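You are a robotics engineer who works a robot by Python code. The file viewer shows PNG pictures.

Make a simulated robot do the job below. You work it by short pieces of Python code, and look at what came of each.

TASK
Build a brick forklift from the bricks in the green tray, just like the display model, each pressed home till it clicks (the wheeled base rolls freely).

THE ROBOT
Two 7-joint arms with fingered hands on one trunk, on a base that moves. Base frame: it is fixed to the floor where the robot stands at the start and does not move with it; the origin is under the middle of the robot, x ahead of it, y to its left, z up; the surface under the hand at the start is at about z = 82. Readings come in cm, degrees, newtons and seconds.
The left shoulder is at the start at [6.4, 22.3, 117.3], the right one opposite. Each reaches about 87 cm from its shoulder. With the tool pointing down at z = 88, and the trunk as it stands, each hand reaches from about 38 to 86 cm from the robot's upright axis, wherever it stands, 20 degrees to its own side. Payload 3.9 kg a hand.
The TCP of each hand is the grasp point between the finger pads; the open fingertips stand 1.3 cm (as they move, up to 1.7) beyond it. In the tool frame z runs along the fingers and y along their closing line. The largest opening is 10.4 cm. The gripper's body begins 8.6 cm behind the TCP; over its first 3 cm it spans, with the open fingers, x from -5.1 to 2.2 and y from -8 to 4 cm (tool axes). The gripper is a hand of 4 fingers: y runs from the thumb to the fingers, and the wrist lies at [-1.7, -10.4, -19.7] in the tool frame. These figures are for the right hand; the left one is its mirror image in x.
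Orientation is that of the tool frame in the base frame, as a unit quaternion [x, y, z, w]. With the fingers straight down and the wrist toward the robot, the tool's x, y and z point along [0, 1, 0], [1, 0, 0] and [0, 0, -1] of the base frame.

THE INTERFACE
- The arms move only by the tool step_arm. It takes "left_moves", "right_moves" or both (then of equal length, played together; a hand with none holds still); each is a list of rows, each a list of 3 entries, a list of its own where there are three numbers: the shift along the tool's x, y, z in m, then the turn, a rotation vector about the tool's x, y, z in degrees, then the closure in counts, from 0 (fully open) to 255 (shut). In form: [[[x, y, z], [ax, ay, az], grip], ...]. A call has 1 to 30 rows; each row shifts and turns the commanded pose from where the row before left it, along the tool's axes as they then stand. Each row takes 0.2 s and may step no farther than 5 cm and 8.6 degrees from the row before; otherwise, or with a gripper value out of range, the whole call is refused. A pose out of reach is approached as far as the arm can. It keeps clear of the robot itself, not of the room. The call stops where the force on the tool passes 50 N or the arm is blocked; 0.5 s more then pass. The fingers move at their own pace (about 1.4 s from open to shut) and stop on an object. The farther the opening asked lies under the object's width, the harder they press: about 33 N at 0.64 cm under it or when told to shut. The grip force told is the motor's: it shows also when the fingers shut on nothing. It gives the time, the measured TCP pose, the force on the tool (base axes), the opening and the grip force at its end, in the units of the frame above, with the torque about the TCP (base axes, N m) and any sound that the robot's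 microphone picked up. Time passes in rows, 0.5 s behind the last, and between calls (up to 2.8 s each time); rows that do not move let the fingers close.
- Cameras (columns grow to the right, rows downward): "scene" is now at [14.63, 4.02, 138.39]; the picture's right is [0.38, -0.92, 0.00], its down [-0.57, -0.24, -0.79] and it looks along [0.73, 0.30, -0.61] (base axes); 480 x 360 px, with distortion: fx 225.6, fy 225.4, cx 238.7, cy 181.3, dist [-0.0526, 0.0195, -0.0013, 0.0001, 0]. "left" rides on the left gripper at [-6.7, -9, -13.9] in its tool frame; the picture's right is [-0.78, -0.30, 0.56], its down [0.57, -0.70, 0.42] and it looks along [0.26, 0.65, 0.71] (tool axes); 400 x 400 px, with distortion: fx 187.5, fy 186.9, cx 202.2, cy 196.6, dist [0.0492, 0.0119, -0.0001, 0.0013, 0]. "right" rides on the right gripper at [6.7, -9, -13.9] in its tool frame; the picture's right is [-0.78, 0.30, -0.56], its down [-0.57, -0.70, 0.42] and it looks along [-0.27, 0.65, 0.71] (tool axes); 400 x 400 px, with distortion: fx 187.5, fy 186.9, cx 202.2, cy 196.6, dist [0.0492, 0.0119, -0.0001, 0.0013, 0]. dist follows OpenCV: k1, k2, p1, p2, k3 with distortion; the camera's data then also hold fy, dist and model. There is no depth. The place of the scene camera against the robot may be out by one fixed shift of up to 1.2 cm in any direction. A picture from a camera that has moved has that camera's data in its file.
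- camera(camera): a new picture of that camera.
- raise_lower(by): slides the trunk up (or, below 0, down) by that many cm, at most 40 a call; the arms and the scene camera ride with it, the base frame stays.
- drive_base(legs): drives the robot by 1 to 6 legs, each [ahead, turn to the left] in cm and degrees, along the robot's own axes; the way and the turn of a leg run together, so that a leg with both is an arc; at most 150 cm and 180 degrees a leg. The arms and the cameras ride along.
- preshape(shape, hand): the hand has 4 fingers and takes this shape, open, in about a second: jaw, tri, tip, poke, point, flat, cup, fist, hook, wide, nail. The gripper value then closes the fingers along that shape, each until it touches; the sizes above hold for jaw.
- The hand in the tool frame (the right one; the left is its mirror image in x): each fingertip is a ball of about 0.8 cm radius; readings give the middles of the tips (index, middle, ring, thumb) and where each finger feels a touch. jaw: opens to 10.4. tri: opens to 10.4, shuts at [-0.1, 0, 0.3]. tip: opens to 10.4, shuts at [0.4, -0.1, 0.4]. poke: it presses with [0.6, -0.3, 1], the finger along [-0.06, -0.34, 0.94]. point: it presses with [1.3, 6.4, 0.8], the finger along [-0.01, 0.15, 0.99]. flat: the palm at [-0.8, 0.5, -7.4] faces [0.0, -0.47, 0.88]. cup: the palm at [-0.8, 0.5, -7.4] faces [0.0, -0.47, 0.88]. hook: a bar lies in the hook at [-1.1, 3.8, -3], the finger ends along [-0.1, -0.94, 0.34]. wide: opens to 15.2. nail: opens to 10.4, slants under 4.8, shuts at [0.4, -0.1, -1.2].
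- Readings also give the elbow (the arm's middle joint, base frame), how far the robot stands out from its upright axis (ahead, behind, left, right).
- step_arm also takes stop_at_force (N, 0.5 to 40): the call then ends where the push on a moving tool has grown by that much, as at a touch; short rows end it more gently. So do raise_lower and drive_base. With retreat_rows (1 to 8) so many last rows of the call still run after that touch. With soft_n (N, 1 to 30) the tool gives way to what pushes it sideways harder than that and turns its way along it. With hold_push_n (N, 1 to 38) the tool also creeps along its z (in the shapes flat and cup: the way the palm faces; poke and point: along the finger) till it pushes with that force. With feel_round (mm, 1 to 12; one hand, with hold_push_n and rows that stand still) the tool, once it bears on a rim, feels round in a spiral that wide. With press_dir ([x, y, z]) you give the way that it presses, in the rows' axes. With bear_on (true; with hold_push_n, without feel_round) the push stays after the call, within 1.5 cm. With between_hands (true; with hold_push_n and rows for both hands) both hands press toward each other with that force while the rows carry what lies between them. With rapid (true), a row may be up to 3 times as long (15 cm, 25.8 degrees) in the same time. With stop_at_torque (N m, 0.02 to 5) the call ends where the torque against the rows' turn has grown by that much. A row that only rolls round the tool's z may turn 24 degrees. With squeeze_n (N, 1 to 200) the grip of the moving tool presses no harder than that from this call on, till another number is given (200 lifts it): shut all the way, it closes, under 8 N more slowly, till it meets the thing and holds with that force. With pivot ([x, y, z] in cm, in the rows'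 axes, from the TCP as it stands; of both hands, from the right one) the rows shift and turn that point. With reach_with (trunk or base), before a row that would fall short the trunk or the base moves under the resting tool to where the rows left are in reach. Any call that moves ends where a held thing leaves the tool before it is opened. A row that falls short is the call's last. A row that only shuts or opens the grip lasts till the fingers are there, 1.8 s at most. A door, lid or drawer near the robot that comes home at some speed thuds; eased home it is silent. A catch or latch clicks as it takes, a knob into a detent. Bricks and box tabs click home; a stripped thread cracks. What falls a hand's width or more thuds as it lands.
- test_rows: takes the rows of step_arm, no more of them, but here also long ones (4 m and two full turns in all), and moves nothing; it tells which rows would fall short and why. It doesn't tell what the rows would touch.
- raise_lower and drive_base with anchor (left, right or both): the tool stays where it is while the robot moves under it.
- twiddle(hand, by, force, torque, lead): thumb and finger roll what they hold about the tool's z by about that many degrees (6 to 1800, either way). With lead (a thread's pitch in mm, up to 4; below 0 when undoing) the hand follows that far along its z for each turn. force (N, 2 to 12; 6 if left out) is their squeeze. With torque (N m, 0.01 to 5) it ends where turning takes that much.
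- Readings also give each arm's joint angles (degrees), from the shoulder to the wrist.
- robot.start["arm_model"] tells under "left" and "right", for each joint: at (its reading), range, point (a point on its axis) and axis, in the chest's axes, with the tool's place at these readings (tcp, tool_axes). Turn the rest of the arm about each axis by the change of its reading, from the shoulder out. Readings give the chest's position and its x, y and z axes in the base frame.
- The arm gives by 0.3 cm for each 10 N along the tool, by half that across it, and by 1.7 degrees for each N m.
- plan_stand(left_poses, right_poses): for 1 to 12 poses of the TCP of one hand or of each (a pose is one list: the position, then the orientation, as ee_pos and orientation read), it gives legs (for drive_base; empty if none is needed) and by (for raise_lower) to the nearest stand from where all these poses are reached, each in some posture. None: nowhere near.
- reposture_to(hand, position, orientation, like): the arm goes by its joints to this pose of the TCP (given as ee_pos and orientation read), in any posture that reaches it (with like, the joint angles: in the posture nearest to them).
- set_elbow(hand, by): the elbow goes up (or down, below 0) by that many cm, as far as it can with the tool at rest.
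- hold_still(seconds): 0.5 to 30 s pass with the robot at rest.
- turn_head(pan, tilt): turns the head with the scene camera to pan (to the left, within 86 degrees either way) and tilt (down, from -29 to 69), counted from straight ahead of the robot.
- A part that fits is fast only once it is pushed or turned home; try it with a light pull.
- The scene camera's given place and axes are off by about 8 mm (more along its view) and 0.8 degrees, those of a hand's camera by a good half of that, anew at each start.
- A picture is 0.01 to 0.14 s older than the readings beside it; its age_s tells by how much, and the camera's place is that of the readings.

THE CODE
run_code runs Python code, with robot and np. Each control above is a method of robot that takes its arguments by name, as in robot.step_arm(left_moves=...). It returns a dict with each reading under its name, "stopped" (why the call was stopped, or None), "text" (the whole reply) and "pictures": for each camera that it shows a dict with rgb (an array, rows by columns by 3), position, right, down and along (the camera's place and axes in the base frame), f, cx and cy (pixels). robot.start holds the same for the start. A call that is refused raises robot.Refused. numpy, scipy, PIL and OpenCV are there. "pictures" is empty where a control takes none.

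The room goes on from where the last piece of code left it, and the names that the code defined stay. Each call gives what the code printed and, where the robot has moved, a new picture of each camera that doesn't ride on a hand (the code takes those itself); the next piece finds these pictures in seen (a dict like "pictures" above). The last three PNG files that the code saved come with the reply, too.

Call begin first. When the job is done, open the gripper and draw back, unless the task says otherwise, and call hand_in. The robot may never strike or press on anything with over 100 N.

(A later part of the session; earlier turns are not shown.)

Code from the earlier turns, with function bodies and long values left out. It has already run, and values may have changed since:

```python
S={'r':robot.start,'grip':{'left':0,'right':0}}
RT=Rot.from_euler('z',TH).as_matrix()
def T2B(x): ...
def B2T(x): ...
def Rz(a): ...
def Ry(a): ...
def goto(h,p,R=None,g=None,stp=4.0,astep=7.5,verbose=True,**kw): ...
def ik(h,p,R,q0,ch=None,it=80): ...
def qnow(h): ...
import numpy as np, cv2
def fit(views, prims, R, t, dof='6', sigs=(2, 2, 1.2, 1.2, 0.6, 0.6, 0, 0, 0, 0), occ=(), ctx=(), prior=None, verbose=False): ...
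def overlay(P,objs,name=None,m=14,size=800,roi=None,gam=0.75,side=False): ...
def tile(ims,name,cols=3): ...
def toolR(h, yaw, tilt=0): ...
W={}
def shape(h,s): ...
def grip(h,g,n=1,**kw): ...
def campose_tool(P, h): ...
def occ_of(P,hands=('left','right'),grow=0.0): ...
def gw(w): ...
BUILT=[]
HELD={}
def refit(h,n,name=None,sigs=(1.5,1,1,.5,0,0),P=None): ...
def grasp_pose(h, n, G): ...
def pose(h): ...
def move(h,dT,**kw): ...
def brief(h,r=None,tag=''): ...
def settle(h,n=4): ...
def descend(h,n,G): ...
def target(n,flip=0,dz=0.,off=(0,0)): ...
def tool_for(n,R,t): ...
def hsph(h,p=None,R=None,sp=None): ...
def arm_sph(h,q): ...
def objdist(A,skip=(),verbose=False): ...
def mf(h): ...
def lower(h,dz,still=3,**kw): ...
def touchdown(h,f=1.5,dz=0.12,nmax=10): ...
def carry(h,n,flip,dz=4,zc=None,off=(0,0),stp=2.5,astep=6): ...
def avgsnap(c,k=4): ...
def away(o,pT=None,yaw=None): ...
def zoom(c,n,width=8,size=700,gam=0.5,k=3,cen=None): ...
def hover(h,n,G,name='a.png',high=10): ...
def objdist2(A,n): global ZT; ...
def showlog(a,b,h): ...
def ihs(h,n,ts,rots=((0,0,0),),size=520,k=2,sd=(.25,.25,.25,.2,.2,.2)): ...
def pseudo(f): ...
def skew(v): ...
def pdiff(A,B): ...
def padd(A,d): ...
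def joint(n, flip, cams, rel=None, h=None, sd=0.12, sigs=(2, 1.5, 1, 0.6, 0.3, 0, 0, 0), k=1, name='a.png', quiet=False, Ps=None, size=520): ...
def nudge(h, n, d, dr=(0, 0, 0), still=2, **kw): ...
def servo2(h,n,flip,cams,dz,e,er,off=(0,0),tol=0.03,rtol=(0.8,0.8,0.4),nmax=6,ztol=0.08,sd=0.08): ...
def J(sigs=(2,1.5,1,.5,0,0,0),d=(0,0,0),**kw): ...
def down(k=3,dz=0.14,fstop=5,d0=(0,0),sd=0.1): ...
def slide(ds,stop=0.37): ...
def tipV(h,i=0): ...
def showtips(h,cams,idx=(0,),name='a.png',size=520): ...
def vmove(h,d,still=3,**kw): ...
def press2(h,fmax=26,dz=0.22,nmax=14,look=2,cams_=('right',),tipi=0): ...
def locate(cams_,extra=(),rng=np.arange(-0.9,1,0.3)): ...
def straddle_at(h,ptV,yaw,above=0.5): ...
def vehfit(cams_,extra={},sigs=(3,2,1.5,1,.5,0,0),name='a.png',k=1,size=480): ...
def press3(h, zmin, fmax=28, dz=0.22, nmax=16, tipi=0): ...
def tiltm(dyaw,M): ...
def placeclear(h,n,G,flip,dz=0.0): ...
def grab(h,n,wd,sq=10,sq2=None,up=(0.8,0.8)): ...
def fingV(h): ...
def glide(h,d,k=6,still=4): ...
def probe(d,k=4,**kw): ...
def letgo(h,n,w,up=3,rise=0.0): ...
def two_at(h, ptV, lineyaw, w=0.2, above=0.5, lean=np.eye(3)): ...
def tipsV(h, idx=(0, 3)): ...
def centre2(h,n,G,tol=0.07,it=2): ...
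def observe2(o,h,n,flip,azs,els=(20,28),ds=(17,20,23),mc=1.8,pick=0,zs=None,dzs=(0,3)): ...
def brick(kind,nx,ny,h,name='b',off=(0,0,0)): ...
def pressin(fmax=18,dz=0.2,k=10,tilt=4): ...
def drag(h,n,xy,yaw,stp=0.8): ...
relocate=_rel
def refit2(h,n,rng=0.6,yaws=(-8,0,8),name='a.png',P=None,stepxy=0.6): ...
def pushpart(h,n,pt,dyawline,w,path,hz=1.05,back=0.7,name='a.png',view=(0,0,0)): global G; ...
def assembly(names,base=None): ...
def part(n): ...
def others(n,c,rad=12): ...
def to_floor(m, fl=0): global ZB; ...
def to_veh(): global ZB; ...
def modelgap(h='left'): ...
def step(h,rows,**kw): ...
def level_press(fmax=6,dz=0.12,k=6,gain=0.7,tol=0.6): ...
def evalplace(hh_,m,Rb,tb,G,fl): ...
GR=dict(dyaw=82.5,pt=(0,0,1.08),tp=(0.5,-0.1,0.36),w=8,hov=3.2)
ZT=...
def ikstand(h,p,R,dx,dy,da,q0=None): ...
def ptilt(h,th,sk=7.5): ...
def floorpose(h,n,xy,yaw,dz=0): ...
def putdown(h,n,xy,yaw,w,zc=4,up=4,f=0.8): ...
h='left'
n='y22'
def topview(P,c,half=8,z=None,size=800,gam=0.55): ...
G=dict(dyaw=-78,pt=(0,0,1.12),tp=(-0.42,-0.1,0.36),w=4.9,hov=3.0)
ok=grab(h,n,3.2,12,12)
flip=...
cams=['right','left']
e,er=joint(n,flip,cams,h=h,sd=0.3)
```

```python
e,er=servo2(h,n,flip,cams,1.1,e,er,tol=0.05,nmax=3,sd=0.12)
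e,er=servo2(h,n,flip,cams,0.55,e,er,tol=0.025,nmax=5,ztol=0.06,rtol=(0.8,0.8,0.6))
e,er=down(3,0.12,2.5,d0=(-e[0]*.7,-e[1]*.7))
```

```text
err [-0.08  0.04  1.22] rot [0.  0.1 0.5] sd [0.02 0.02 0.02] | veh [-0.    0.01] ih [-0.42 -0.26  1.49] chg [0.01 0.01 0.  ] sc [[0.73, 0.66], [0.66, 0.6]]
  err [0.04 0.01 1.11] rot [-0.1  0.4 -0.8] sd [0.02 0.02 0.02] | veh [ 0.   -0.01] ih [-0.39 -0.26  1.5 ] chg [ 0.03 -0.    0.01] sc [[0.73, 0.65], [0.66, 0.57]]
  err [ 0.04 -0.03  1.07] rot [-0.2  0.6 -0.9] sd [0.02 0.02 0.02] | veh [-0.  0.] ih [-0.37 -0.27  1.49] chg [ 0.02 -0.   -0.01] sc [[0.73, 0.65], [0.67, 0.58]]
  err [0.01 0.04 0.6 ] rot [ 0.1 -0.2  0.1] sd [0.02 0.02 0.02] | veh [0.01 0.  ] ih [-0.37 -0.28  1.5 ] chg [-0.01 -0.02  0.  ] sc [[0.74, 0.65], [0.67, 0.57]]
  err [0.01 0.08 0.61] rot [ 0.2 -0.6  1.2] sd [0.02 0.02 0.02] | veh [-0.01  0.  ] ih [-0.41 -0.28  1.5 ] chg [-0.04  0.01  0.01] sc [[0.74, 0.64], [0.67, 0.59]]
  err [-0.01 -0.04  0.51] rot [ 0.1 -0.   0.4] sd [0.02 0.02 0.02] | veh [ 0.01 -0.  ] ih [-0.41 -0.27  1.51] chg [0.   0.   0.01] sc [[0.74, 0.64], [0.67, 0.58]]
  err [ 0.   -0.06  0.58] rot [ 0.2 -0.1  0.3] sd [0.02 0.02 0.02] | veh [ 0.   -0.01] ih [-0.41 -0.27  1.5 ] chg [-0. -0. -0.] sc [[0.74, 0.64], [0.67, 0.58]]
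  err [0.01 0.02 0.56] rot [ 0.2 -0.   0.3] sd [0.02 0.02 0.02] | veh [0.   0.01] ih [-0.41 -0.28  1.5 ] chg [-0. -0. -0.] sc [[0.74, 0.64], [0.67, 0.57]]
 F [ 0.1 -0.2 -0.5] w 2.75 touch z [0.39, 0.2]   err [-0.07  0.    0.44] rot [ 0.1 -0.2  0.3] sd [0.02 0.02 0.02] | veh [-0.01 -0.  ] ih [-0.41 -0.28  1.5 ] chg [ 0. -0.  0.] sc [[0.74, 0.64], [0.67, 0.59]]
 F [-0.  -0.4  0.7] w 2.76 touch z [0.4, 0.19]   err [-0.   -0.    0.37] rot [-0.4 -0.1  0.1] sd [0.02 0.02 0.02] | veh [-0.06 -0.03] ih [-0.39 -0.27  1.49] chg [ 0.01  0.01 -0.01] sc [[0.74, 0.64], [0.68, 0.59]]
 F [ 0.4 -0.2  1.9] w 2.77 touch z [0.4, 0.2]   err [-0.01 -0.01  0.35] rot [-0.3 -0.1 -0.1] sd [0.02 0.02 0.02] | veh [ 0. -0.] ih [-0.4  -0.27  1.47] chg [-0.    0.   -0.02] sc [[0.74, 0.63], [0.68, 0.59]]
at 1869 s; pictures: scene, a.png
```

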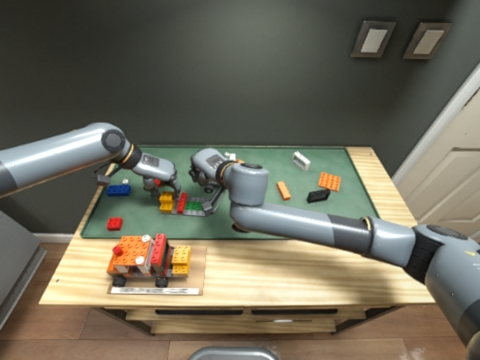

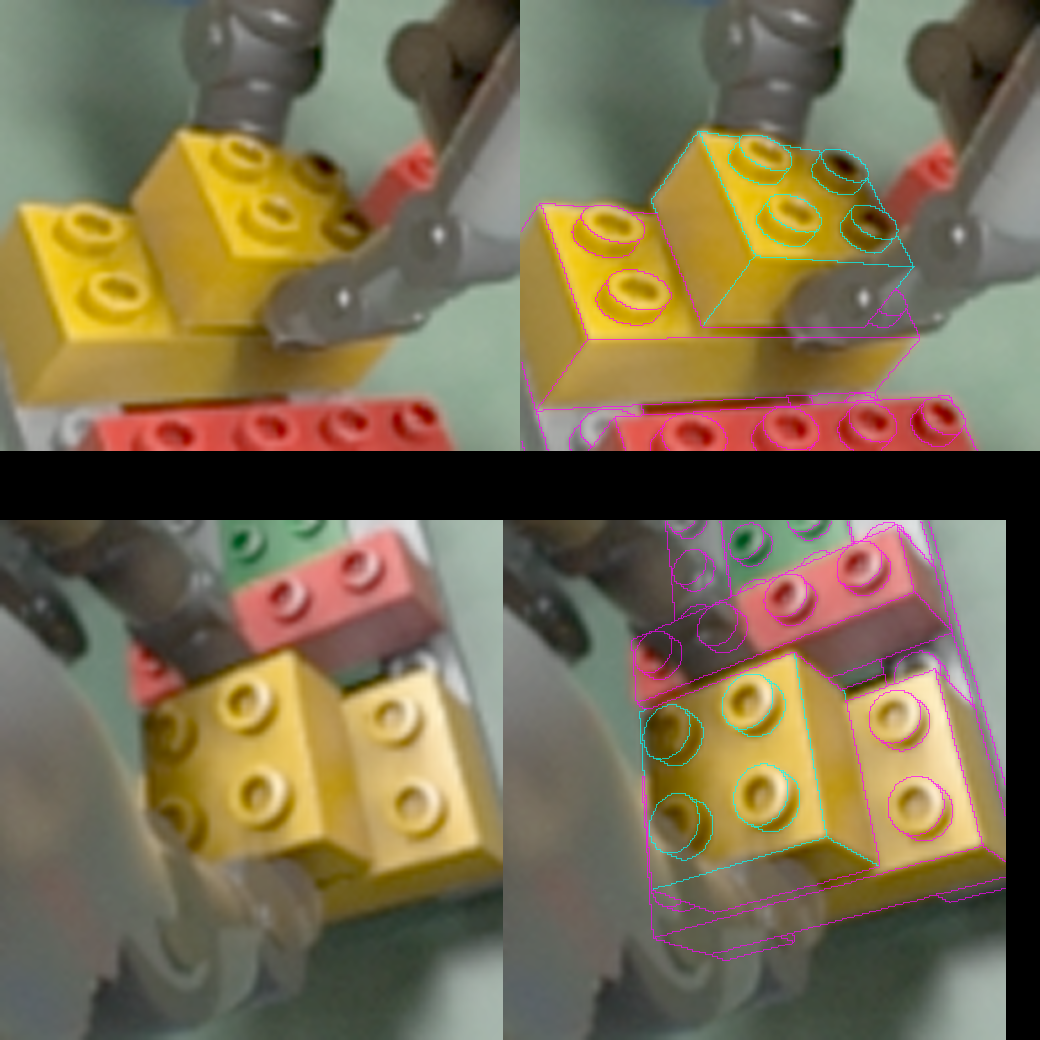

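```python
e,er=level_press(fmax=13,dz=0.16,k=10,tol=1.0)
```

```text
F [0.  0.1 4.4] dr [0. 0. 0.] w 2.82   err [-0.   -0.01  0.33] rot [-0.2 -0.2  0. ] sd [0.02 0.02 0.02] | veh [-0.  0.] ih [-0.4  -0.28  1.46] chg [-0.   -0.01 -0.01] sc [[0.74, 0.63], [0.68, 0.59]]
 F [0.6 0.6 6.2] dr [ 0.  0. -0.] w 2.82   err [-0.   -0.01  0.31] rot [-0.1 -0.1 -0.1] sd [0.02 0.02 0.02] | veh [-0. -0.] ih [-0.4  -0.3   1.42] chg [-0.01 -0.02 -0.03] sc [[0.74, 0.62], [0.68, 0.57]]
 F [-0.3  0.4  7.8] dr [0. 0. 0.] w 2.87   err [-0.01 -0.    0.29] rot [-0.4  0.1 -0.1] sd [0.02 0.02 0.02] | veh [ 0.03 -0.01] ih [-0.4  -0.29  1.4 ] chg [ 0.    0.01 -0.02] sc [[0.74, 0.64], [0.67, 0.59]]
 F [ 0.  -0.   8.1] dr [ 0. -0.  0.] w 2.87   err [-0.01 -0.01  0.1 ] rot [ 0.1  0.1 -0.3] sd [0.02 0.02 0.02] | veh [0.01 0.  ] ih [-0.41 -0.3   1.38] chg [-0.01 -0.01 -0.02] sc [[0.75, 0.63], [0.68, 0.59]]
  EXTRA {'heard': 'click'}
 F [-0.9 -0.3  8.6] dr [-0. -0.  0.] w 2.88 click  err [-0.02 -0.01  0.  ] rot [-0.5  0.3 -0.2] sd [0.02 0.02 0.02] | veh [-0.01 -0.01] ih [-0.39 -0.29  1.37] chg [ 0.01  0.02 -0.01] sc [[0.75, 0.65], [0.68, 0.59]]
at 1874 s; pictures: scene, a.png
```

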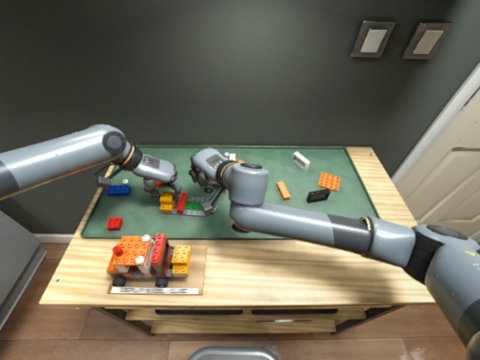

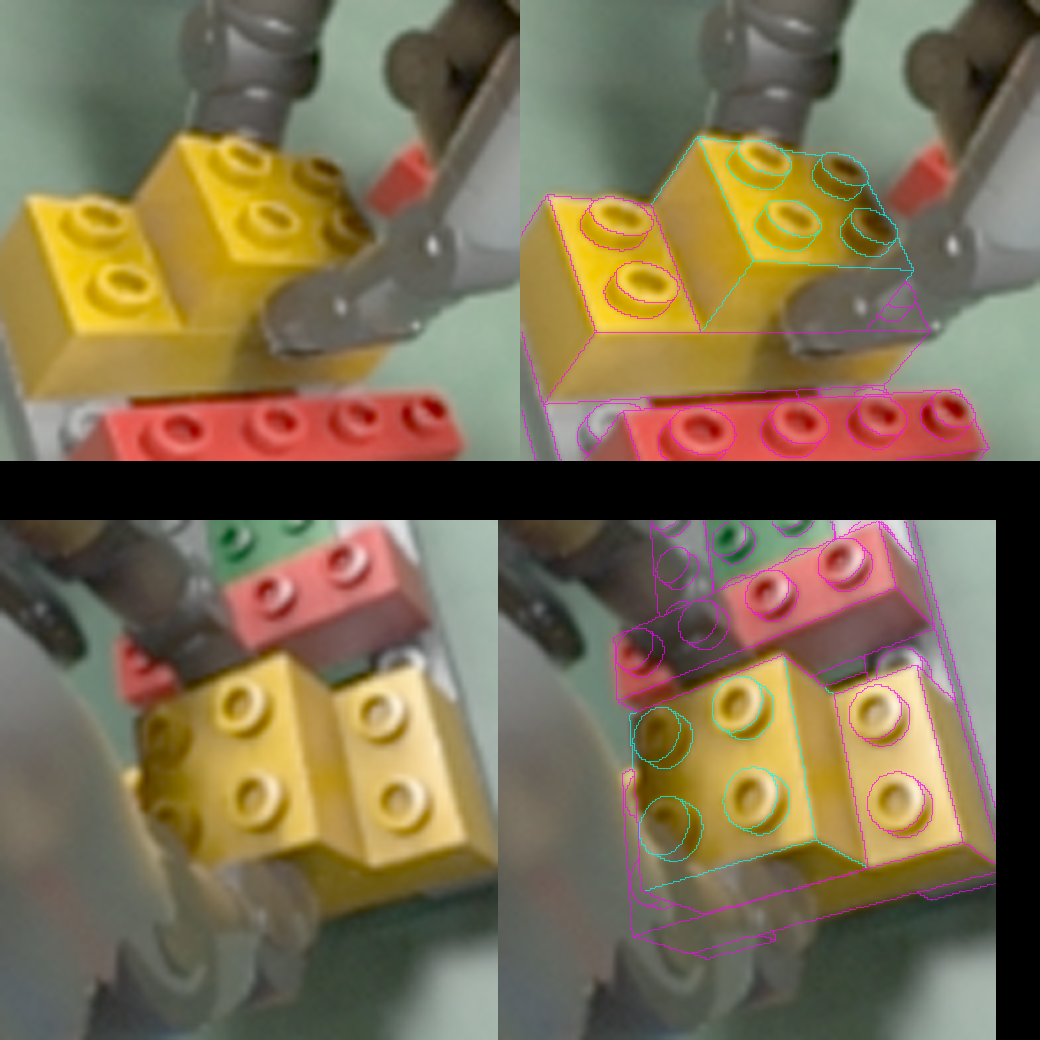

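```python
letgo(h,n,4.4,up=6,rise=0.15);BUILT.append(n)
out=vehfit(['left','right'],name='a.png')
goto('right',pose('right')[0]+T2B([2,-3,8]),verbose=False,stop_at_force=5)
goto('right',T2B([78,-22,101]),toolR('right',30),verbose=False)
```

```text
T [72.95 20.21 86.51] F [-0.2 -0.2  0. ] M [-0.01 -0.02 -0.03] w 2.87 gf 12.5 tips [[-0.8, 1.82, 0.45], [1.17, -0.35, -5.84], [-0.03, -2.27, 0.26]] {'mean force': [0.21, -0.03, 0.63], 'touch': [[-0.61, 1.31, 0.4], None, None, [-0.12, -1.8, 0.29]]} 
  opened T [73.13 20.19 86.49] F [-0.3 -0.1  0.5] M [ 0.05 -0.01  0.02] w 4.45 gf 0.1 tips [[-0.92, 2.8, 0.4], [1.11, -0.4, -4.64], [0.06, -3.07, 0.36]] {'mean force': [0.07, 0.28, 0.29]} 
  veh left [72.15 10.79 82.5 ] yaw 87.5 [0.7]
  veh right [71.99 10.62 82.5 ] yaw 87.2 [0.74]
at 1891 s; pictures: scene, a.png
```

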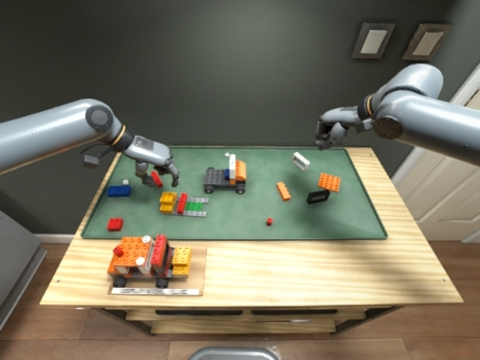

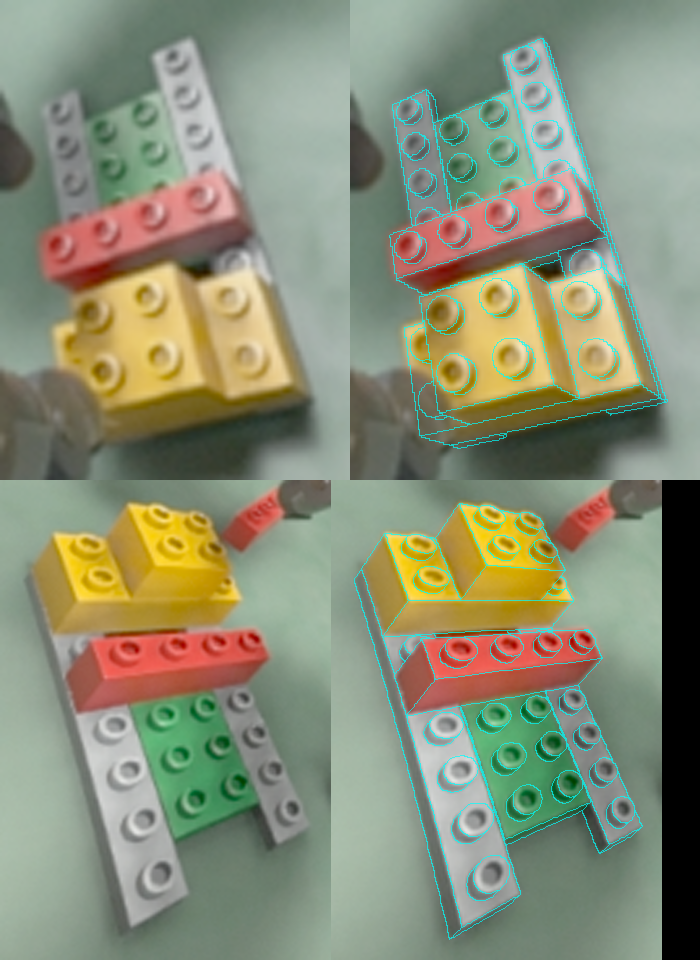

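```python
away('left',[80,32,101],-30)
h='right';n='o14b';shape(h,'tip')
goto(h,T2B([79,-14.5,89]),toolR(h,13),g=gw(8.4),verbose=False,stop_at_force=5);settle(h,3)
P=avgsnap(h,3)
def lying(xy,a):
    y=np.array([np.cos(np.radians(a)),np.sin(np.radians(a)),0]);z=np.array([y[1],-y[0],0]);R=RT@np.c_[np.cross(y,z),y,z]
    return R,T2B([*xy,ZT+0.8])-R[:,2]*0.96
res=[]
for dx in (-.6,0,.6):
    for dy in (-.6,0,.6):
        R0,t0=lying((78.5+dx,-13.3+dy),21)
        R2,t2,inf=fit([P],part(n),R0,t0,'xyyaw',sigs=(2.5,2,1.5,1,.5,0,0),occ=occ_of(P));res.append((inf['sc'][0],R2,t2))
res.sort(key=lambda r:-r[0])
for sc,R2,t2 in res[:4]: print(round(sc,2),B2T(t2+R2[:,2]*.96),B2T(R2[:,1]))
W[n]=res[0][1:];overlay(P,[(part(n),*W[n])],'a.png',m=30,size=600,side=True);
```

```text
0.77 [ 78.58 -14.1   83.3 ] [0.97 0.26 0.  ]
0.77 [ 78.58 -14.1   83.3 ] [0.97 0.26 0.  ]
0.77 [ 78.58 -14.1   83.3 ] [0.97 0.26 0.  ]
0.75 [ 77.93 -12.25  83.3 ] [0.96 0.27 0.  ]
at 1903 s; pictures: scene, a.png
```

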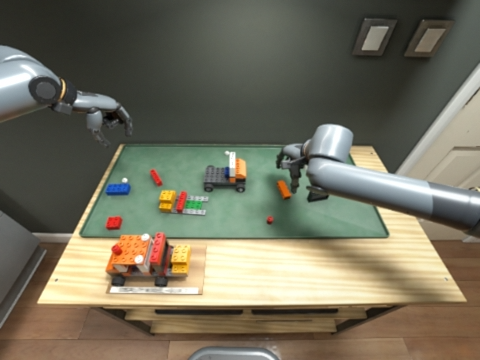

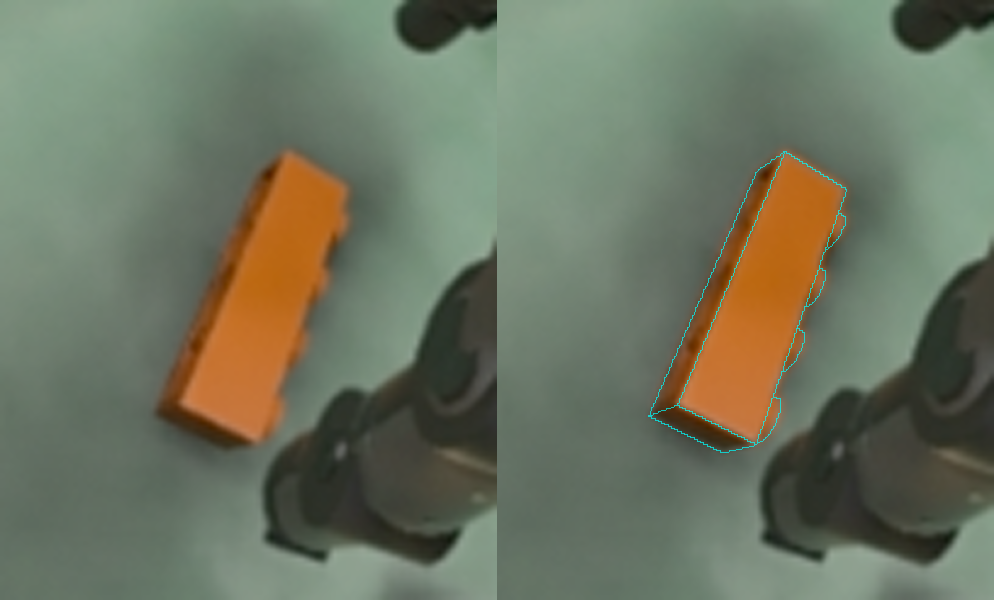

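```python
Wl=W[n]
for th in (35,40,45,50):
    G=dict(dyaw=82.5,pt=(-0.15,0,1.05),tp=(0.5,-0.1,0.36),w=8.2,hov=3.2,tilt=ptilt(h,th-90))
    W[n]=Wl;p,R=grasp_pose(h,n,G);q,e_,mm=ik(h,p,R,qnow(h));A=hsph(h,p,R)
    print(th,'pick',B2T(R[:,2]),q.round(),round(e_,2),round(mm),objdist2(A,n),'floor %.2f'%np.sort(A[:,2]-A[:,3]-ZT)[0],np.sort(A[:,2]-A[:,3]-ZT)[[2,5,8]].round(1),objdist(arm_sph(h,q),skip=(n,)))
    for xy,yw in (((80,-15),-75),((82,-15),-50),((80,-16),-30)):
        W[n]=(RT@Rz(yw),T2B([*xy,ZT]));p,R=grasp_pose(h,n,G);q2,e_,mm=ik(h,p,R,q);A=hsph(h,p,R)
        print('    put',xy,yw,q2.round(),round(e_,2),round(mm),objdist2(A,n),'floor %.2f'%np.sort(A[:,2]-A[:,3]-ZT)[0],objdist(arm_sph(h,q2),skip=(n,)))
W[n]=Wl
```

```text
35 pick [-0.15  0.55 -0.82] [ 35.  64. -53. 106.  71. -33.  47.] 0.0 38 (1.44, 'kwin') floor 0.08 [0.7 1.2 1.5] (np.float64(7.819841365609415), 'kwin')
    put (80, -15) -75 [ 36.  27. -64.  90. -22. -95.  38.] 0.0 20 (2.04, 'veh') floor 0.11 (np.float64(6.3197522771365975), 'beacon')
    put (82, -15) -50 [ 32.  41. -65. 101. -22. -69.  32.] 0.0 43 (-1.65, 'beacon') floor 0.11 (np.float64(5.652579188845774), 'beacon')
    put (80, -16) -30 [ 24.  54. -60. 110. -25. -45.  27.] 0.0 34 (0.0, 'kwin') floor 0.11 (np.float64(7.693782980714104), 'floor')
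40 pick [-0.17  0.62 -0.77] [ 33.  64. -51. 104.  81. -32.  40.] 0.0 40 (0.88, 'kwin') floor 0.07 [0.6 1.  1. ] (np.float64(6.841017632215474), 'kwin')
    put (80, -15) -75 [ 39.  31. -67.  94. -14. -94.  43.] 0.0 21 (2.6, 'veh') floor 0.12 (np.float64(7.023447434241252), 'veh')
    put (82, -15) -50 [ 34.  43. -64. 103. -16. -68.  33.] 0.0 41 (-0.58, 'beacon') floor 0.12 (np.float64(6.879929062969294), 'beacon')
    put (80, -16) -30 [ 25.  56. -59. 111. -16. -44.  24.] 0.0 33 (-0.05, 'kwin') floor 0.12 (np.float64(9.03574106168692), 'floor')
45 pick [-0.18  0.68 -0.71] [ 30.  61. -45. 101.  89. -34.  32.] 0.0 43 (0.31, 'kwin') floor 0.07 [0.4 0.5 0.6] (np.float64(5.919638600673206), 'kwin')
    put (80, -15) -75 [ 40.  34. -67.  97.  -8. -93.  46.] 0.0 22 (3.21, 'veh') floor 0.12 (np.float64(7.389506029137676), 'veh')
    put (82, -15) -50 [ 34.  45. -63. 105. -10. -67.  33.] 0.0 39 (0.67, 'beacon') floor 0.12 (np.float64(8.125625053336963), 'beacon')
    put (80, -16) -30 [ 25.  56. -58. 113.  -7. -44.  20.] 0.0 31 (-0.1, 'kwin') floor 0.12 (np.float64(10.27505798478117), 'floor')
50 pick [-0.2   0.74 -0.64] [ 25.  56. -37.  98.  93. -39.  26.] 0.0 46 (-0.27, 'kwin') floor -0.11 [-0.   0.1  0.3] (np.float64(5.078617455700321), 'kwin')
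    put (80, -15) -75 [ 40.  36. -66. 100.  -4. -91.  48.] 0.0 24 (3.89, 'veh') floor 0.13 (np.float64(7.919734772060247), 'veh')
    put (82, -15) -50 [ 34.  46. -61. 106.  -4. -65.  31.] 0.0 38 (1.96, 'beacon') floor 0.13 (np.float64(9.347023430676499), 'beacon')
    put (80, -16) -30 [ 25.  56. -55. 113.   2. -44.  16.] 0.0 31 (-0.14, 'kwin') floor 0.13 (np.float64(10.841488697950552), 'kwin')
at 1903 s; pictures: none, as the robot has not moved
```

```python
G=dict(dyaw=82.5,pt=(-0.17,0,1.05),tp=(0.5,-0.1,0.36),w=8.2,hov=3.2,tilt=ptilt(h,35-90))
p,R=grasp_pose(h,n,G)
goto(h,p+[0,0,5],R,g=gw(8.2),verbose=False,stop_at_force=4,astep=6);goto(h,p+[0,0,2.2],R,verbose=False,stop_at_force=4);settle(h,3)
P=refit(h,n,'b.png',sigs=(2,1.5,1,.5,0,0))
p,R=grasp_pose(h,n,G);goto(h,p+[0,0,0.3],R,verbose=False,stop_at_force=3);settle(h,3);brief(h)
def cen6(name='a.png'):
    P=avgsnap(h,3);p,R=campose_tool(P,h)
    R2,t2,inf=fit([P],part(n),*W[n],'6',sigs=(2,1.5,1,.5,0,0),occ=occ_of(P),prior=(*W[n],(.5,.5,.12,.004,.004,.2)))
    d=t2+R2@np.array(G['pt'])-p-R@np.array(G['tp']);print('off T',B2T(d),inf['sc'],'z',t2[2]);S['inh']=(h,R.T@R2,R.T@(t2-p))
    overlay(P,[(part(n),R2,t2)],name,m=30,size=600,side=True);return d,R2,t2
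d,R2,t2=cen6()
```

```text
code27:17: UserWarning: Gimbal lock detected. Setting third angle to zero since it is not possible to uniquely determine all angles.
  print('refit',n,B2T(t2),'yaw %.1f'%yawof(R2),'moved',B2T(t2-t),'%.1f'%wrap(yawof(R2)-yawof(R)),inf['sc']);W[n]=(R2,t2)
refit o14b [ 78.36 -13.23  83.3 ] yaw -74.7 moved [ 0.03 -0.05  0.  ] 0.4 [0.75]
 T [ 78.86 -14.63  83.92] F [-0.3  0.4  0. ] M [-0.04 -0.02  0.02] w 8.2 gf 0.1 tips [[1.1, 4.8, 0.39], [-1.09, -0.44, -4.57], [-0.06, -4.87, 0.24]] {'mean force': [0.1, 0.28, -0.07]} 
off T [-0.09 -0.08 -0.27] [0.83] z 83.41596960728579
at 1909 s; pictures: scene, b.png, a.png
```

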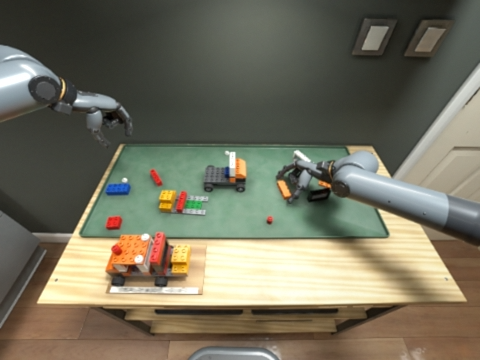

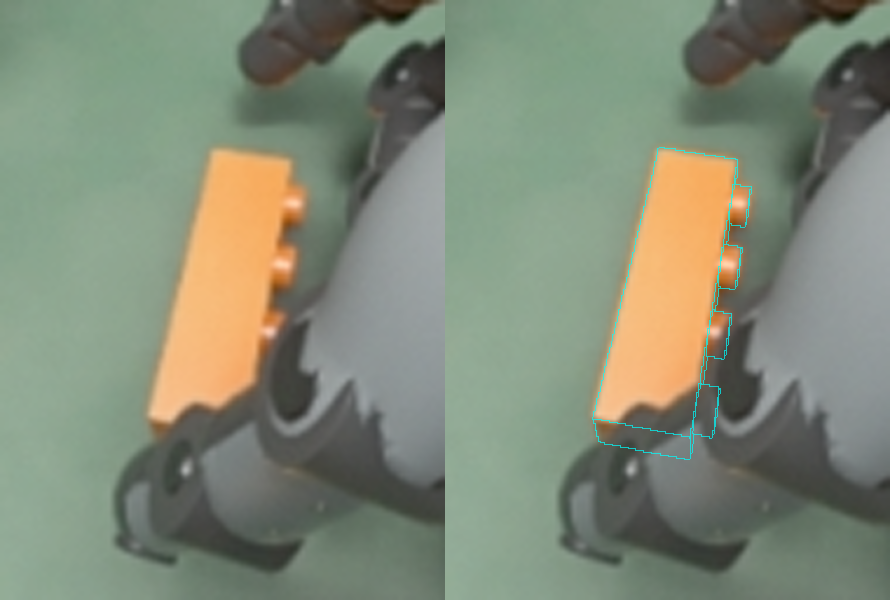

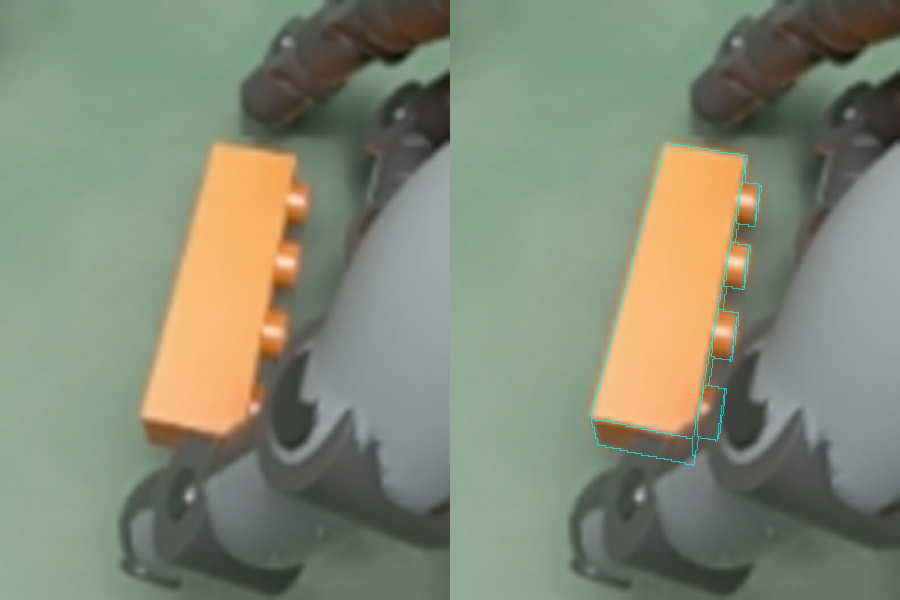

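```python
goto(h,pose(h)[0]+d*[1,1,0]*0.8,verbose=False);touchdown(h,f=0.7,dz=0.1,nmax=6);lower(h,-0.1)
d,R2,t2=cen6(None);W[n]=(R2,t2)
ok=grab(h,n,6.4,10,10)
if ok:
    move(h,[0,0,2],verbose=False);settle(h,2)
    tile([ihs(h,n,[HELD[n][2]],size=500)],'a.png',1)
```

```text
touch at z 83.24 F 2.3
off T [-0.    0.04  0.22] [0.85] z 83.35522794343946
  shut T [ 78.77 -14.89  83.35] F [-0.   1.1  2. ] M [ 0.04 -0.04 -0.02] w 6.48 gf 1.0 tips [[1.03, 4.01, 0.4], [-1.09, -0.44, -4.57], [-0.01, -3.92, 0.3]] {'touch': [[0.72, 3.79, 0.91], None, None, [-0.09, -3.46, 0.53]]} 
  shut T [ 78.72 -14.89  83.37] F [-0.9  0.9  2.1] M [0.   0.01 0.01] w 5.96 gf 10.1 tips [[1.04, 3.58, 0.44], [-1.14, -0.32, -4.93], [-0.01, -3.92, 0.3]] {'touch': [[0.94, 3.22, 0.55], None, None, [-0.08, -3.46, 0.42]]} 
  lift T [ 78.76 -14.9   84.95] F [-0.1 -0.3 -0.2] M [ 0.   -0.02  0.01] w 5.93 gf 10.0 tips [[1.04, 3.58, 0.44], [-1.11, -0.39, -5.52], [-0.08, -3.78, 0.34]] {'touch': [[0.89, 3.09, 0.39], None, None, [0.01, -3.26, 0.32]]} 
  held T [ 78.69 -14.97  84.85] F [-0.2  0.9  0.6] M [0.03 0.01 0.01] w 5.92 gf 9.9 tips [[1.04, 3.58, 0.44], [-1.09, -0.17, -5.67], [-0.08, -3.78, 0.34]] {'mean force': [0.14, 0.23, -0.12], 'touch': [[0.9, 3.06, 0.4], None, None, [-0.01, -3.23, 0.33]]} 
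  ih 0.86 [ 1.39 -0.23  0.92] [ 0.4 -0.4 -0.2] z 86.92
at 1922 s; pictures: scene, a.png
```

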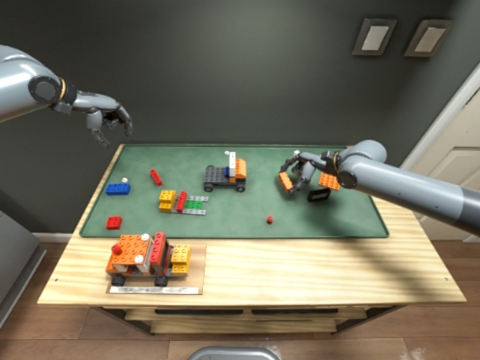

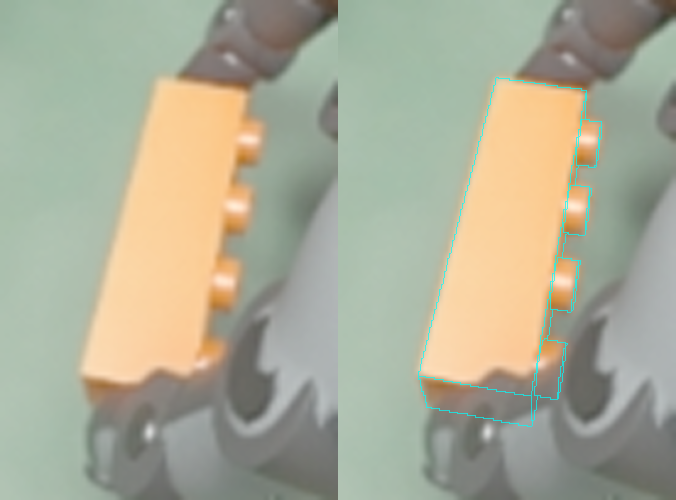

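```python
for xy,yw in (((80,-16),-75),((81,-16),-70),((81,-16),-65)):
    p,R=floorpose(h,n,xy,yw);q,e_,mm=ik(h,p,R,qnow(h));A=hsph(h,p,R);print(xy,yw,q.round(),round(e_,2),round(mm),objdist2(A,n),np.sort(A[:,2]-A[:,3]-ZT)[:12].round(1),objdist(arm_sph(h,q)))
xy,yw=(80.5,-16),-72
p,R=floorpose(h,n,xy,yw,5)
goto(h,pose(h)[0]+[0,0,2],verbose=False)
goto(h,p,R,astep=5,verbose=False,stop_at_force=4);settle(h,3);brief(h)
tile([ihs(h,n,[HELD[n][2]],size=500)],'a.png',1)
```

```text
(80, -16) -75 [ 40.  32. -69.  93. -16. -95.  43.] 0.0 20 (2.28, 'beacon') [0.1 0.2 0.3 0.5 0.5 0.9 0.9 0.9 1.2 1.2 1.3 1.6] (np.float64(6.2566582410985685), 'beacon')
(81, -16) -70 [ 39.  34. -68.  94. -18. -89.  41.] 0.0 26 (1.24, 'beacon') [0.1 0.2 0.3 0.5 0.5 0.9 0.9 0.9 1.2 1.2 1.3 1.6] (np.float64(5.849730444959814), 'beacon')
(81, -16) -65 [ 37.  36. -68.  97. -19. -85.  39.] 0.0 30 (-0.1, 'beacon') [0.1 0.2 0.3 0.5 0.5 0.9 0.9 0.9 1.2 1.2 1.3 1.6] (np.float64(5.69073199396518), 'beacon')
 T [ 80.58 -15.9   89.15] F [-0.4  0.5  0.2] M [-0.03 -0.01 -0.02] w 6.06 gf 10.3 tips [[1.04, 3.58, 0.44], [-1.08, -0.22, -5.8], [-0.01, -3.76, 0.31]] {'mean force': [0.07, 0.1, -0.01], 'touch': [[0.86, 3.11, 0.36], None, None, [0.1, -3.26, 0.29]]} 
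  ih 0.68 [1.18 0.06 1.41] [-0.6  0.3 -0.2] z 87.28
at 1928 s; pictures: scene, a.png
```

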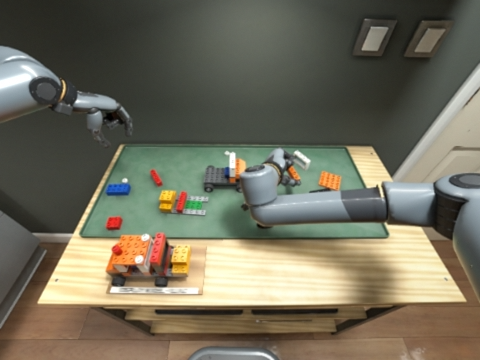

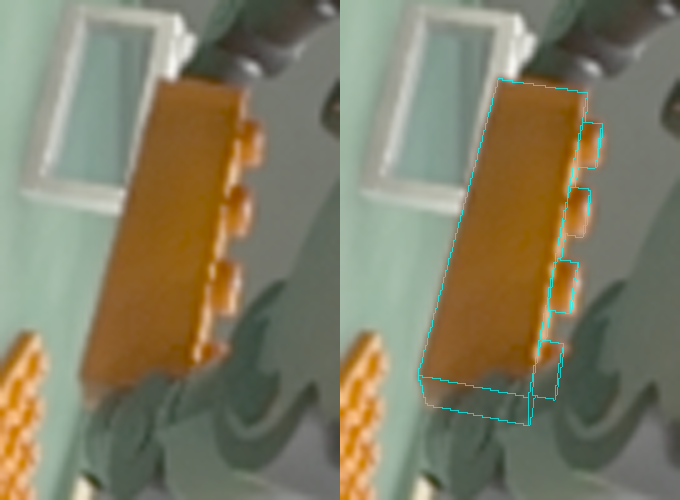

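```python
HELD[n]=(h,HELD[n][1],np.array([1.39,-0.23,0.92]))
xy,yw=(80,-16),-76
Rp=RT@Rz(yw)@Ry(7)
p,R=tool_for(n,Rp,T2B([*xy,ZT+0.1]));print(B2T(R[:,2]),B2T(pose(h)[1][:,2]));A=hsph(h,p,R);print(objdist2(A,n),np.sort(A[:,2]-A[:,3]-ZT)[:8].round(1))
assert R[2,2]<pose(h)[1][2,2]
goto(h,p+[0,0,2],R,astep=4,stp=1.5,verbose=False,stop_at_force=3);goto(h,p+[0,0,0.5],R,verbose=False,stop_at_force=2);settle(h,2)
touchdown(h,f=0.8,dz=0.12,nmax=8);brief(h)
tile([zoom(h,n,width=14,size=600,cen=T2B([*xy,ZT+1]))],'b.png',1)
letgo(h,n,8.4,up=4);W[n]=(RT@Rz(yw),T2B([*xy,ZT]))
P=refit(h,n,'a.png',sigs=(2.5,2,1.5,1,.5,0,0))
```

```text
[ 0.17 -0.73 -0.67] [ 0.26 -0.78 -0.58]
(3.07, 'beacon') [0.2 0.4 0.6 0.7 1.  1.  1.1 1.5]
  touch at z 84.21 F 1.2
 T [ 80.34 -16.19  84.21] F [1.  0.1 2.6] M [-0.01 -0.08  0.02] w 5.93 gf 10.1 tips [[1.04, 3.58, 0.44], [-1.08, -0.22, -5.8], [-0.14, -3.84, 0.26]] {'mean force': [0.91, 0.77, 1.16], 'touch': [[0.88, 3.0, 0.39], None, None, [0.06, -3.19, 0.28]]} 
 T [ 80.34 -16.19  84.21] F [1.  0.1 2.6] M [-0.01 -0.08  0.02] w 5.93 gf 10.1 tips [[1.04, 3.58, 0.44], [-1.08, -0.22, -5.8], [-0.14, -3.84, 0.26]] {'mean force': [0.91, 0.77, 1.16], 'touch': [[0.88, 3.0, 0.39], None, None, [0.06, -3.19, 0.28]]} 
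  opened T [ 80.31 -16.22  84.16] F [0.4 0.3 0.4] M [0.01 0.03 0.04] w 8.44 gf 0.0 tips [[1.05, 4.79, 0.36], [-1.1, -0.37, -4.59], [0.02, -5.15, 0.37]] {'mean force': [-0.12, 0.11, -0.21]} 
refit o14b [ 79.69 -15.94  82.5 ] yaw -77.2 moved [-0.31  0.06  0.  ] -1.2 [0.67]
at 1944 s; pictures: scene, b.png, a.png
```

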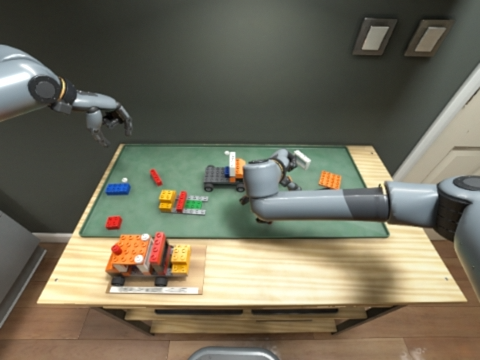

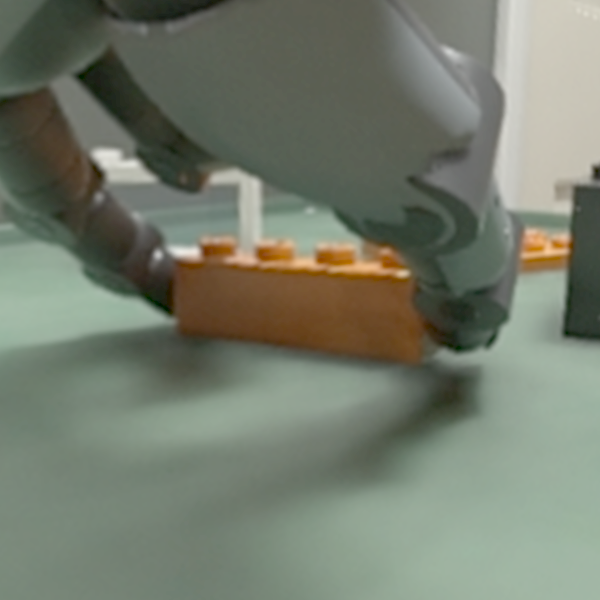

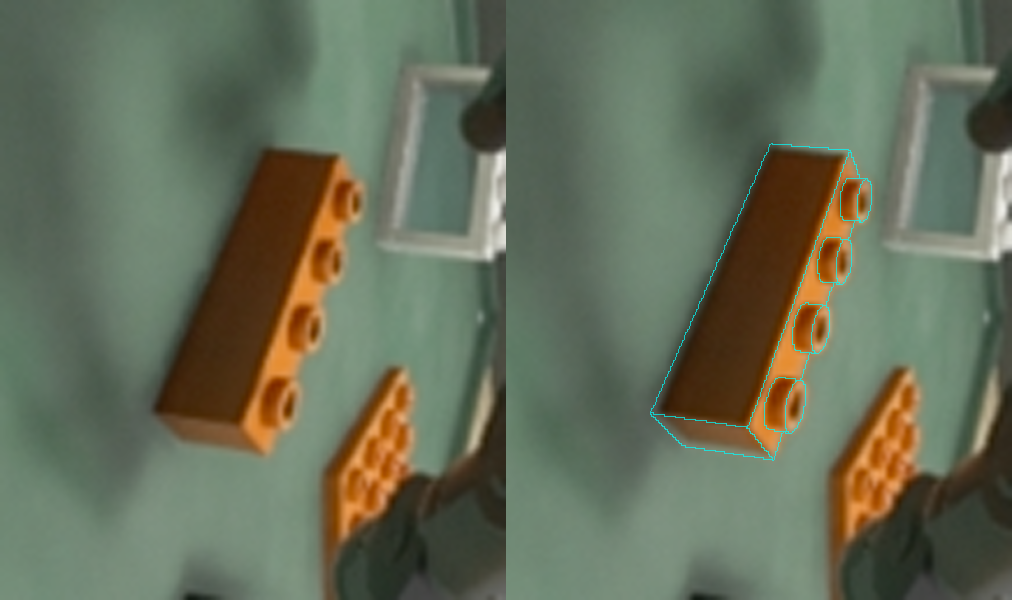

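```python
G=dict(GR);G['w']=8.2
move(h,[0,-1,3],verbose=False)
P=hover(h,n,G,high=6,name=None)
P=descend(h,n,G)
touchdown(h,f=0.9,nmax=5);lower(h,-0.2)
centre2(h,n,G,it=2,tol=0.06)
ok=grab(h,n,6.4,12,11)
if ok: tile([ihs(h,n,[HELD[n][2]],size=500)],'a.png',1)
```

```text
hover [ 79.84 -16.42  83.94] yaw 5 [ 40.  58. -59. 111.  31. -61.  63.] 0.0 33 other arm 36.3 forearm (np.float64(12.074334423749658), 'kwin')
refit o14b [ 79.78 -15.78  82.5 ] yaw -76.8 moved [0.08 0.15 0.  ] 0.4 [0.51]
  clearance at grasp (np.float64(0.14000000000000057), 'floor') excl. floor (3.14, 'kwin') x range low 73.9 85.2 y -17.7 -13.9
 T [ 79.77 -16.24  83.91] F [ 0.8 -0.8 -1.4] M [ 0.   -0.02  0.01] w 8.13 gf 0.0 tips [[1.09, 4.58, 0.45], [-1.1, -0.37, -4.59], [-0.02, -4.89, 0.25]] {'mean force': [0.37, -0.18, -0.24]} 
in tool [ 0.72 -0.16  0.23] want (0.5, -0.1, 0.36) dyaw -0.5 [0.63]
  touch at z 83.58 F 2.3
  off [ 0.27 -0.01 -0.43] z 82.54 dyaw -0.9 [0.64]
  off [ 0.04  0.08 -0.32] z 82.42 dyaw -0.7 [0.66]
  off [-0.05 -0.14 -0.36] z 82.46 dyaw -0.9 [0.66]
  shut T [ 79.99 -15.85  83.53] F [-1.  -0.5  0.5] M [0.01 0.06 0.01] w 5.69 gf 0.0 tips [[1.05, 3.21, 0.39], [-1.1, -0.37, -4.59], [0.05, -3.94, 0.36]] {'touch': [None, None, None, [0.39, -4.42, 1.29]]} 
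  shut T [ 79.97 -15.96  83.73] F [-0.8 -1.2  1.6] M [0.01 0.06 0.01] w 3.84 gf 0.0 tips [[0.96, 2.07, 0.42], [-1.1, -0.37, -4.59], [0.06, -3.33, 0.36]] {'touch': [None, None, None, [0.41, -3.69, 1.32]]} 
  lift T [ 79.94 -15.78  85.32] F [-0.1 -0.1 -0.2] M [ 0.02 -0.02 -0.03] w 0.87 gf 0.0 tips [[0.65, 0.75, 0.56], [-1.1, -0.37, -4.59], [0.03, -2.01, 0.31]] {} 
  MISSED?
at 1965 s; pictures: scene
```

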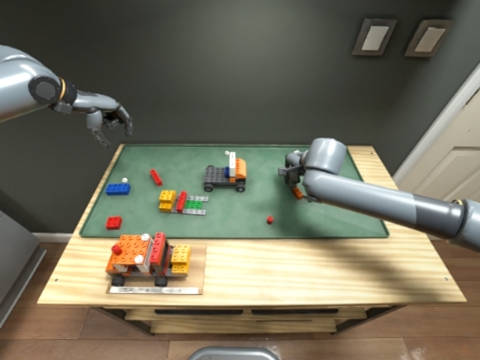

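```python
HELD.pop(n,None);settle(h,2);brief(h)
im1=zoom(h,n,width=14,size=500,cen=W[n][1]+[0,0,1])
move(h,[0,0,2.5],verbose=False,stop_at_force=3);grip(h,gw(8.2));settle(h,3)
im2=zoom(h,n,width=14,size=500,cen=W[n][1]+[0,0,1]);tile([im1,im2],'b.png',2)
P=refit2(h,n,rng=0.6,yaws=(-10,0,10))
```

```text
T [ 79.93 -15.78  85.31] F [0.2 0.2 0.7] M [-0.01 -0.05 -0.03] w 0.0 gf 11.6 tips [[0.7, 0.31, 0.43], [-1.11, -0.31, -4.72], [-0.01, -0.72, 0.31]] {'mean force': [-0.12, -0.03, 0.06]} 
refit2 o14b [ 79.53 -14.42  82.5 ] yaw -66.1 [(122, 0.91), (112, 0.88), (113, 0.91), (121, 0.9)]
at 1969 s; pictures: scene, b.png, a.png
```

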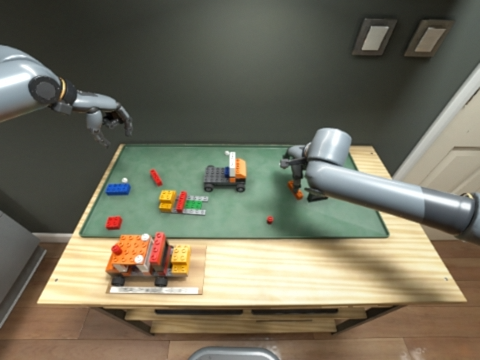

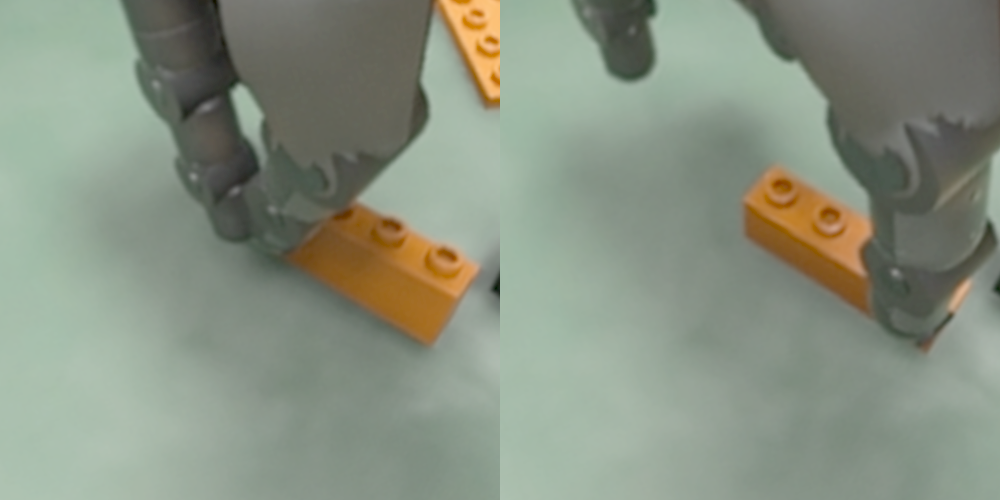

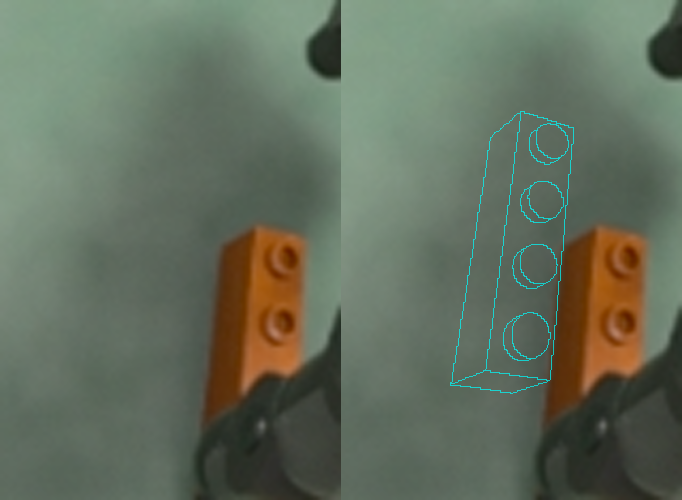

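```python
move(h,[-3,-1,0.5],verbose=False);settle(h,2)
P=relocate(h,n,RT@Rz(-66),T2B([77,-16.8,ZT]),rng=1.6,yaws=(-12,0,12),name='b.png')
```

```text
refit o14b [ 78.15 -17.54  82.5 ] yaw -66.8 moved [0.17 0.06 0.  ] -0.8 [0.69]
at 1970 s; pictures: scene, b.png
```

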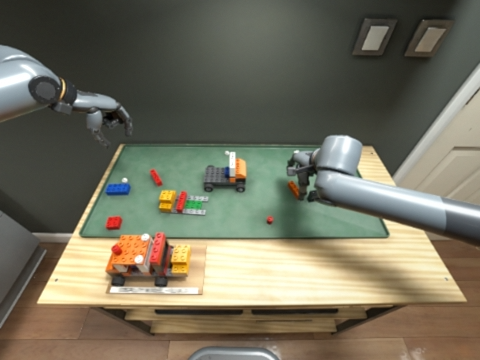

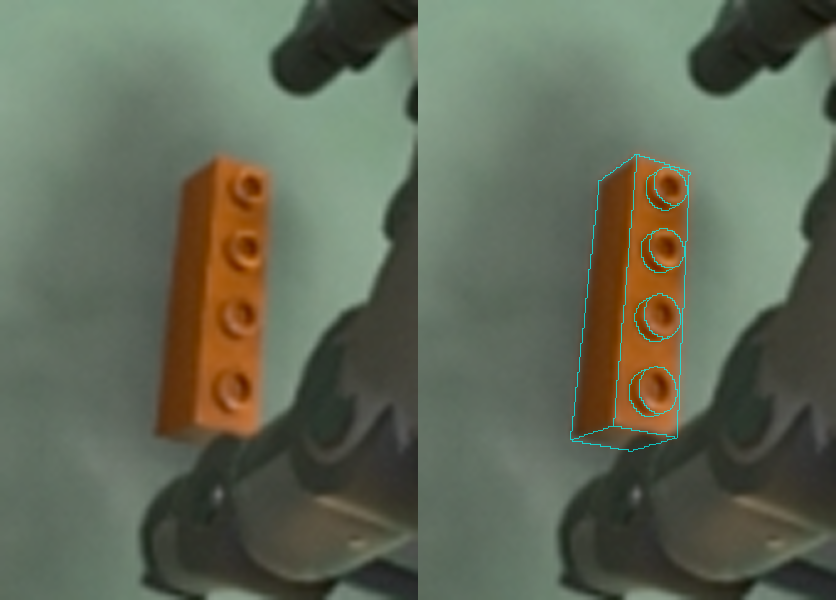

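```python
P=refit(h,'kwin',None,sigs=(2,1.5,1,.5,0,0))
P=hover(h,n,G,high=3.5,name=None)
P=descend(h,n,G)
centre2(h,n,G,it=2,tol=0.06);brief(h)
tile([zoom(h,n,width=14,size=600,cen=W[n][1]+[0,0,1])],'a.png',1)
```

```text
refit kwin [ 75.62 -23.97  82.5 ] yaw -162.3 moved [0.02 0.24 0.  ] 3.7 [nan]
hover [ 78.38 -17.99  83.94] yaw 16 [ 38.  64. -57. 114.  37. -54.  51.] 0.0 30 other arm 40.2 forearm (np.float64(12.154926535608773), 'kwin')
refit o14b [ 78.32 -17.63  82.5 ] yaw -67.0 moved [ 0.17 -0.1   0.  ] -0.1 [0.67]
  clearance at grasp (np.float64(0.14000000000000057), 'floor') excl. floor (0.56, 'kwin') x range low 72.6 83.6 y -20.5 -14.9
 T [ 78.55 -18.15  83.98] F [-0.7 -0.1  0.2] M [-0.02  0.01 -0.03] w 8.15 gf 0.1 tips [[1.1, 4.69, 0.45], [-1.09, -0.4, -4.57], [-0.11, -5.0, 0.28]] {'mean force': [0.24, 0.04, 0.73]} 
in tool [ 0.46 -0.1   0.23] want (0.5, -0.1, 0.36) dyaw -0.2 [0.66]
  off [-0.07  0.03 -0.08] z 82.45 dyaw -0.2 [0.66]
  off [ 0.05 -0.03 -0.05] z 82.47 dyaw -0.1 [0.66]
  off [ 0.03  0.03 -0.1 ] z 82.42 dyaw 0.0 [0.68]
 T [ 78.48 -18.11  83.85] F [ 0.3 -0.7 -0.7] M [ 0.02 -0.02  0.  ] w 8.15 gf 0.1 tips [[1.1, 4.69, 0.45], [-1.09, -0.4, -4.57], [-0.11, -5.0, 0.28]] {'mean force': [0.23, 0.2, -0.3]}
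at 1979 s; pictures: scene, a.png
```

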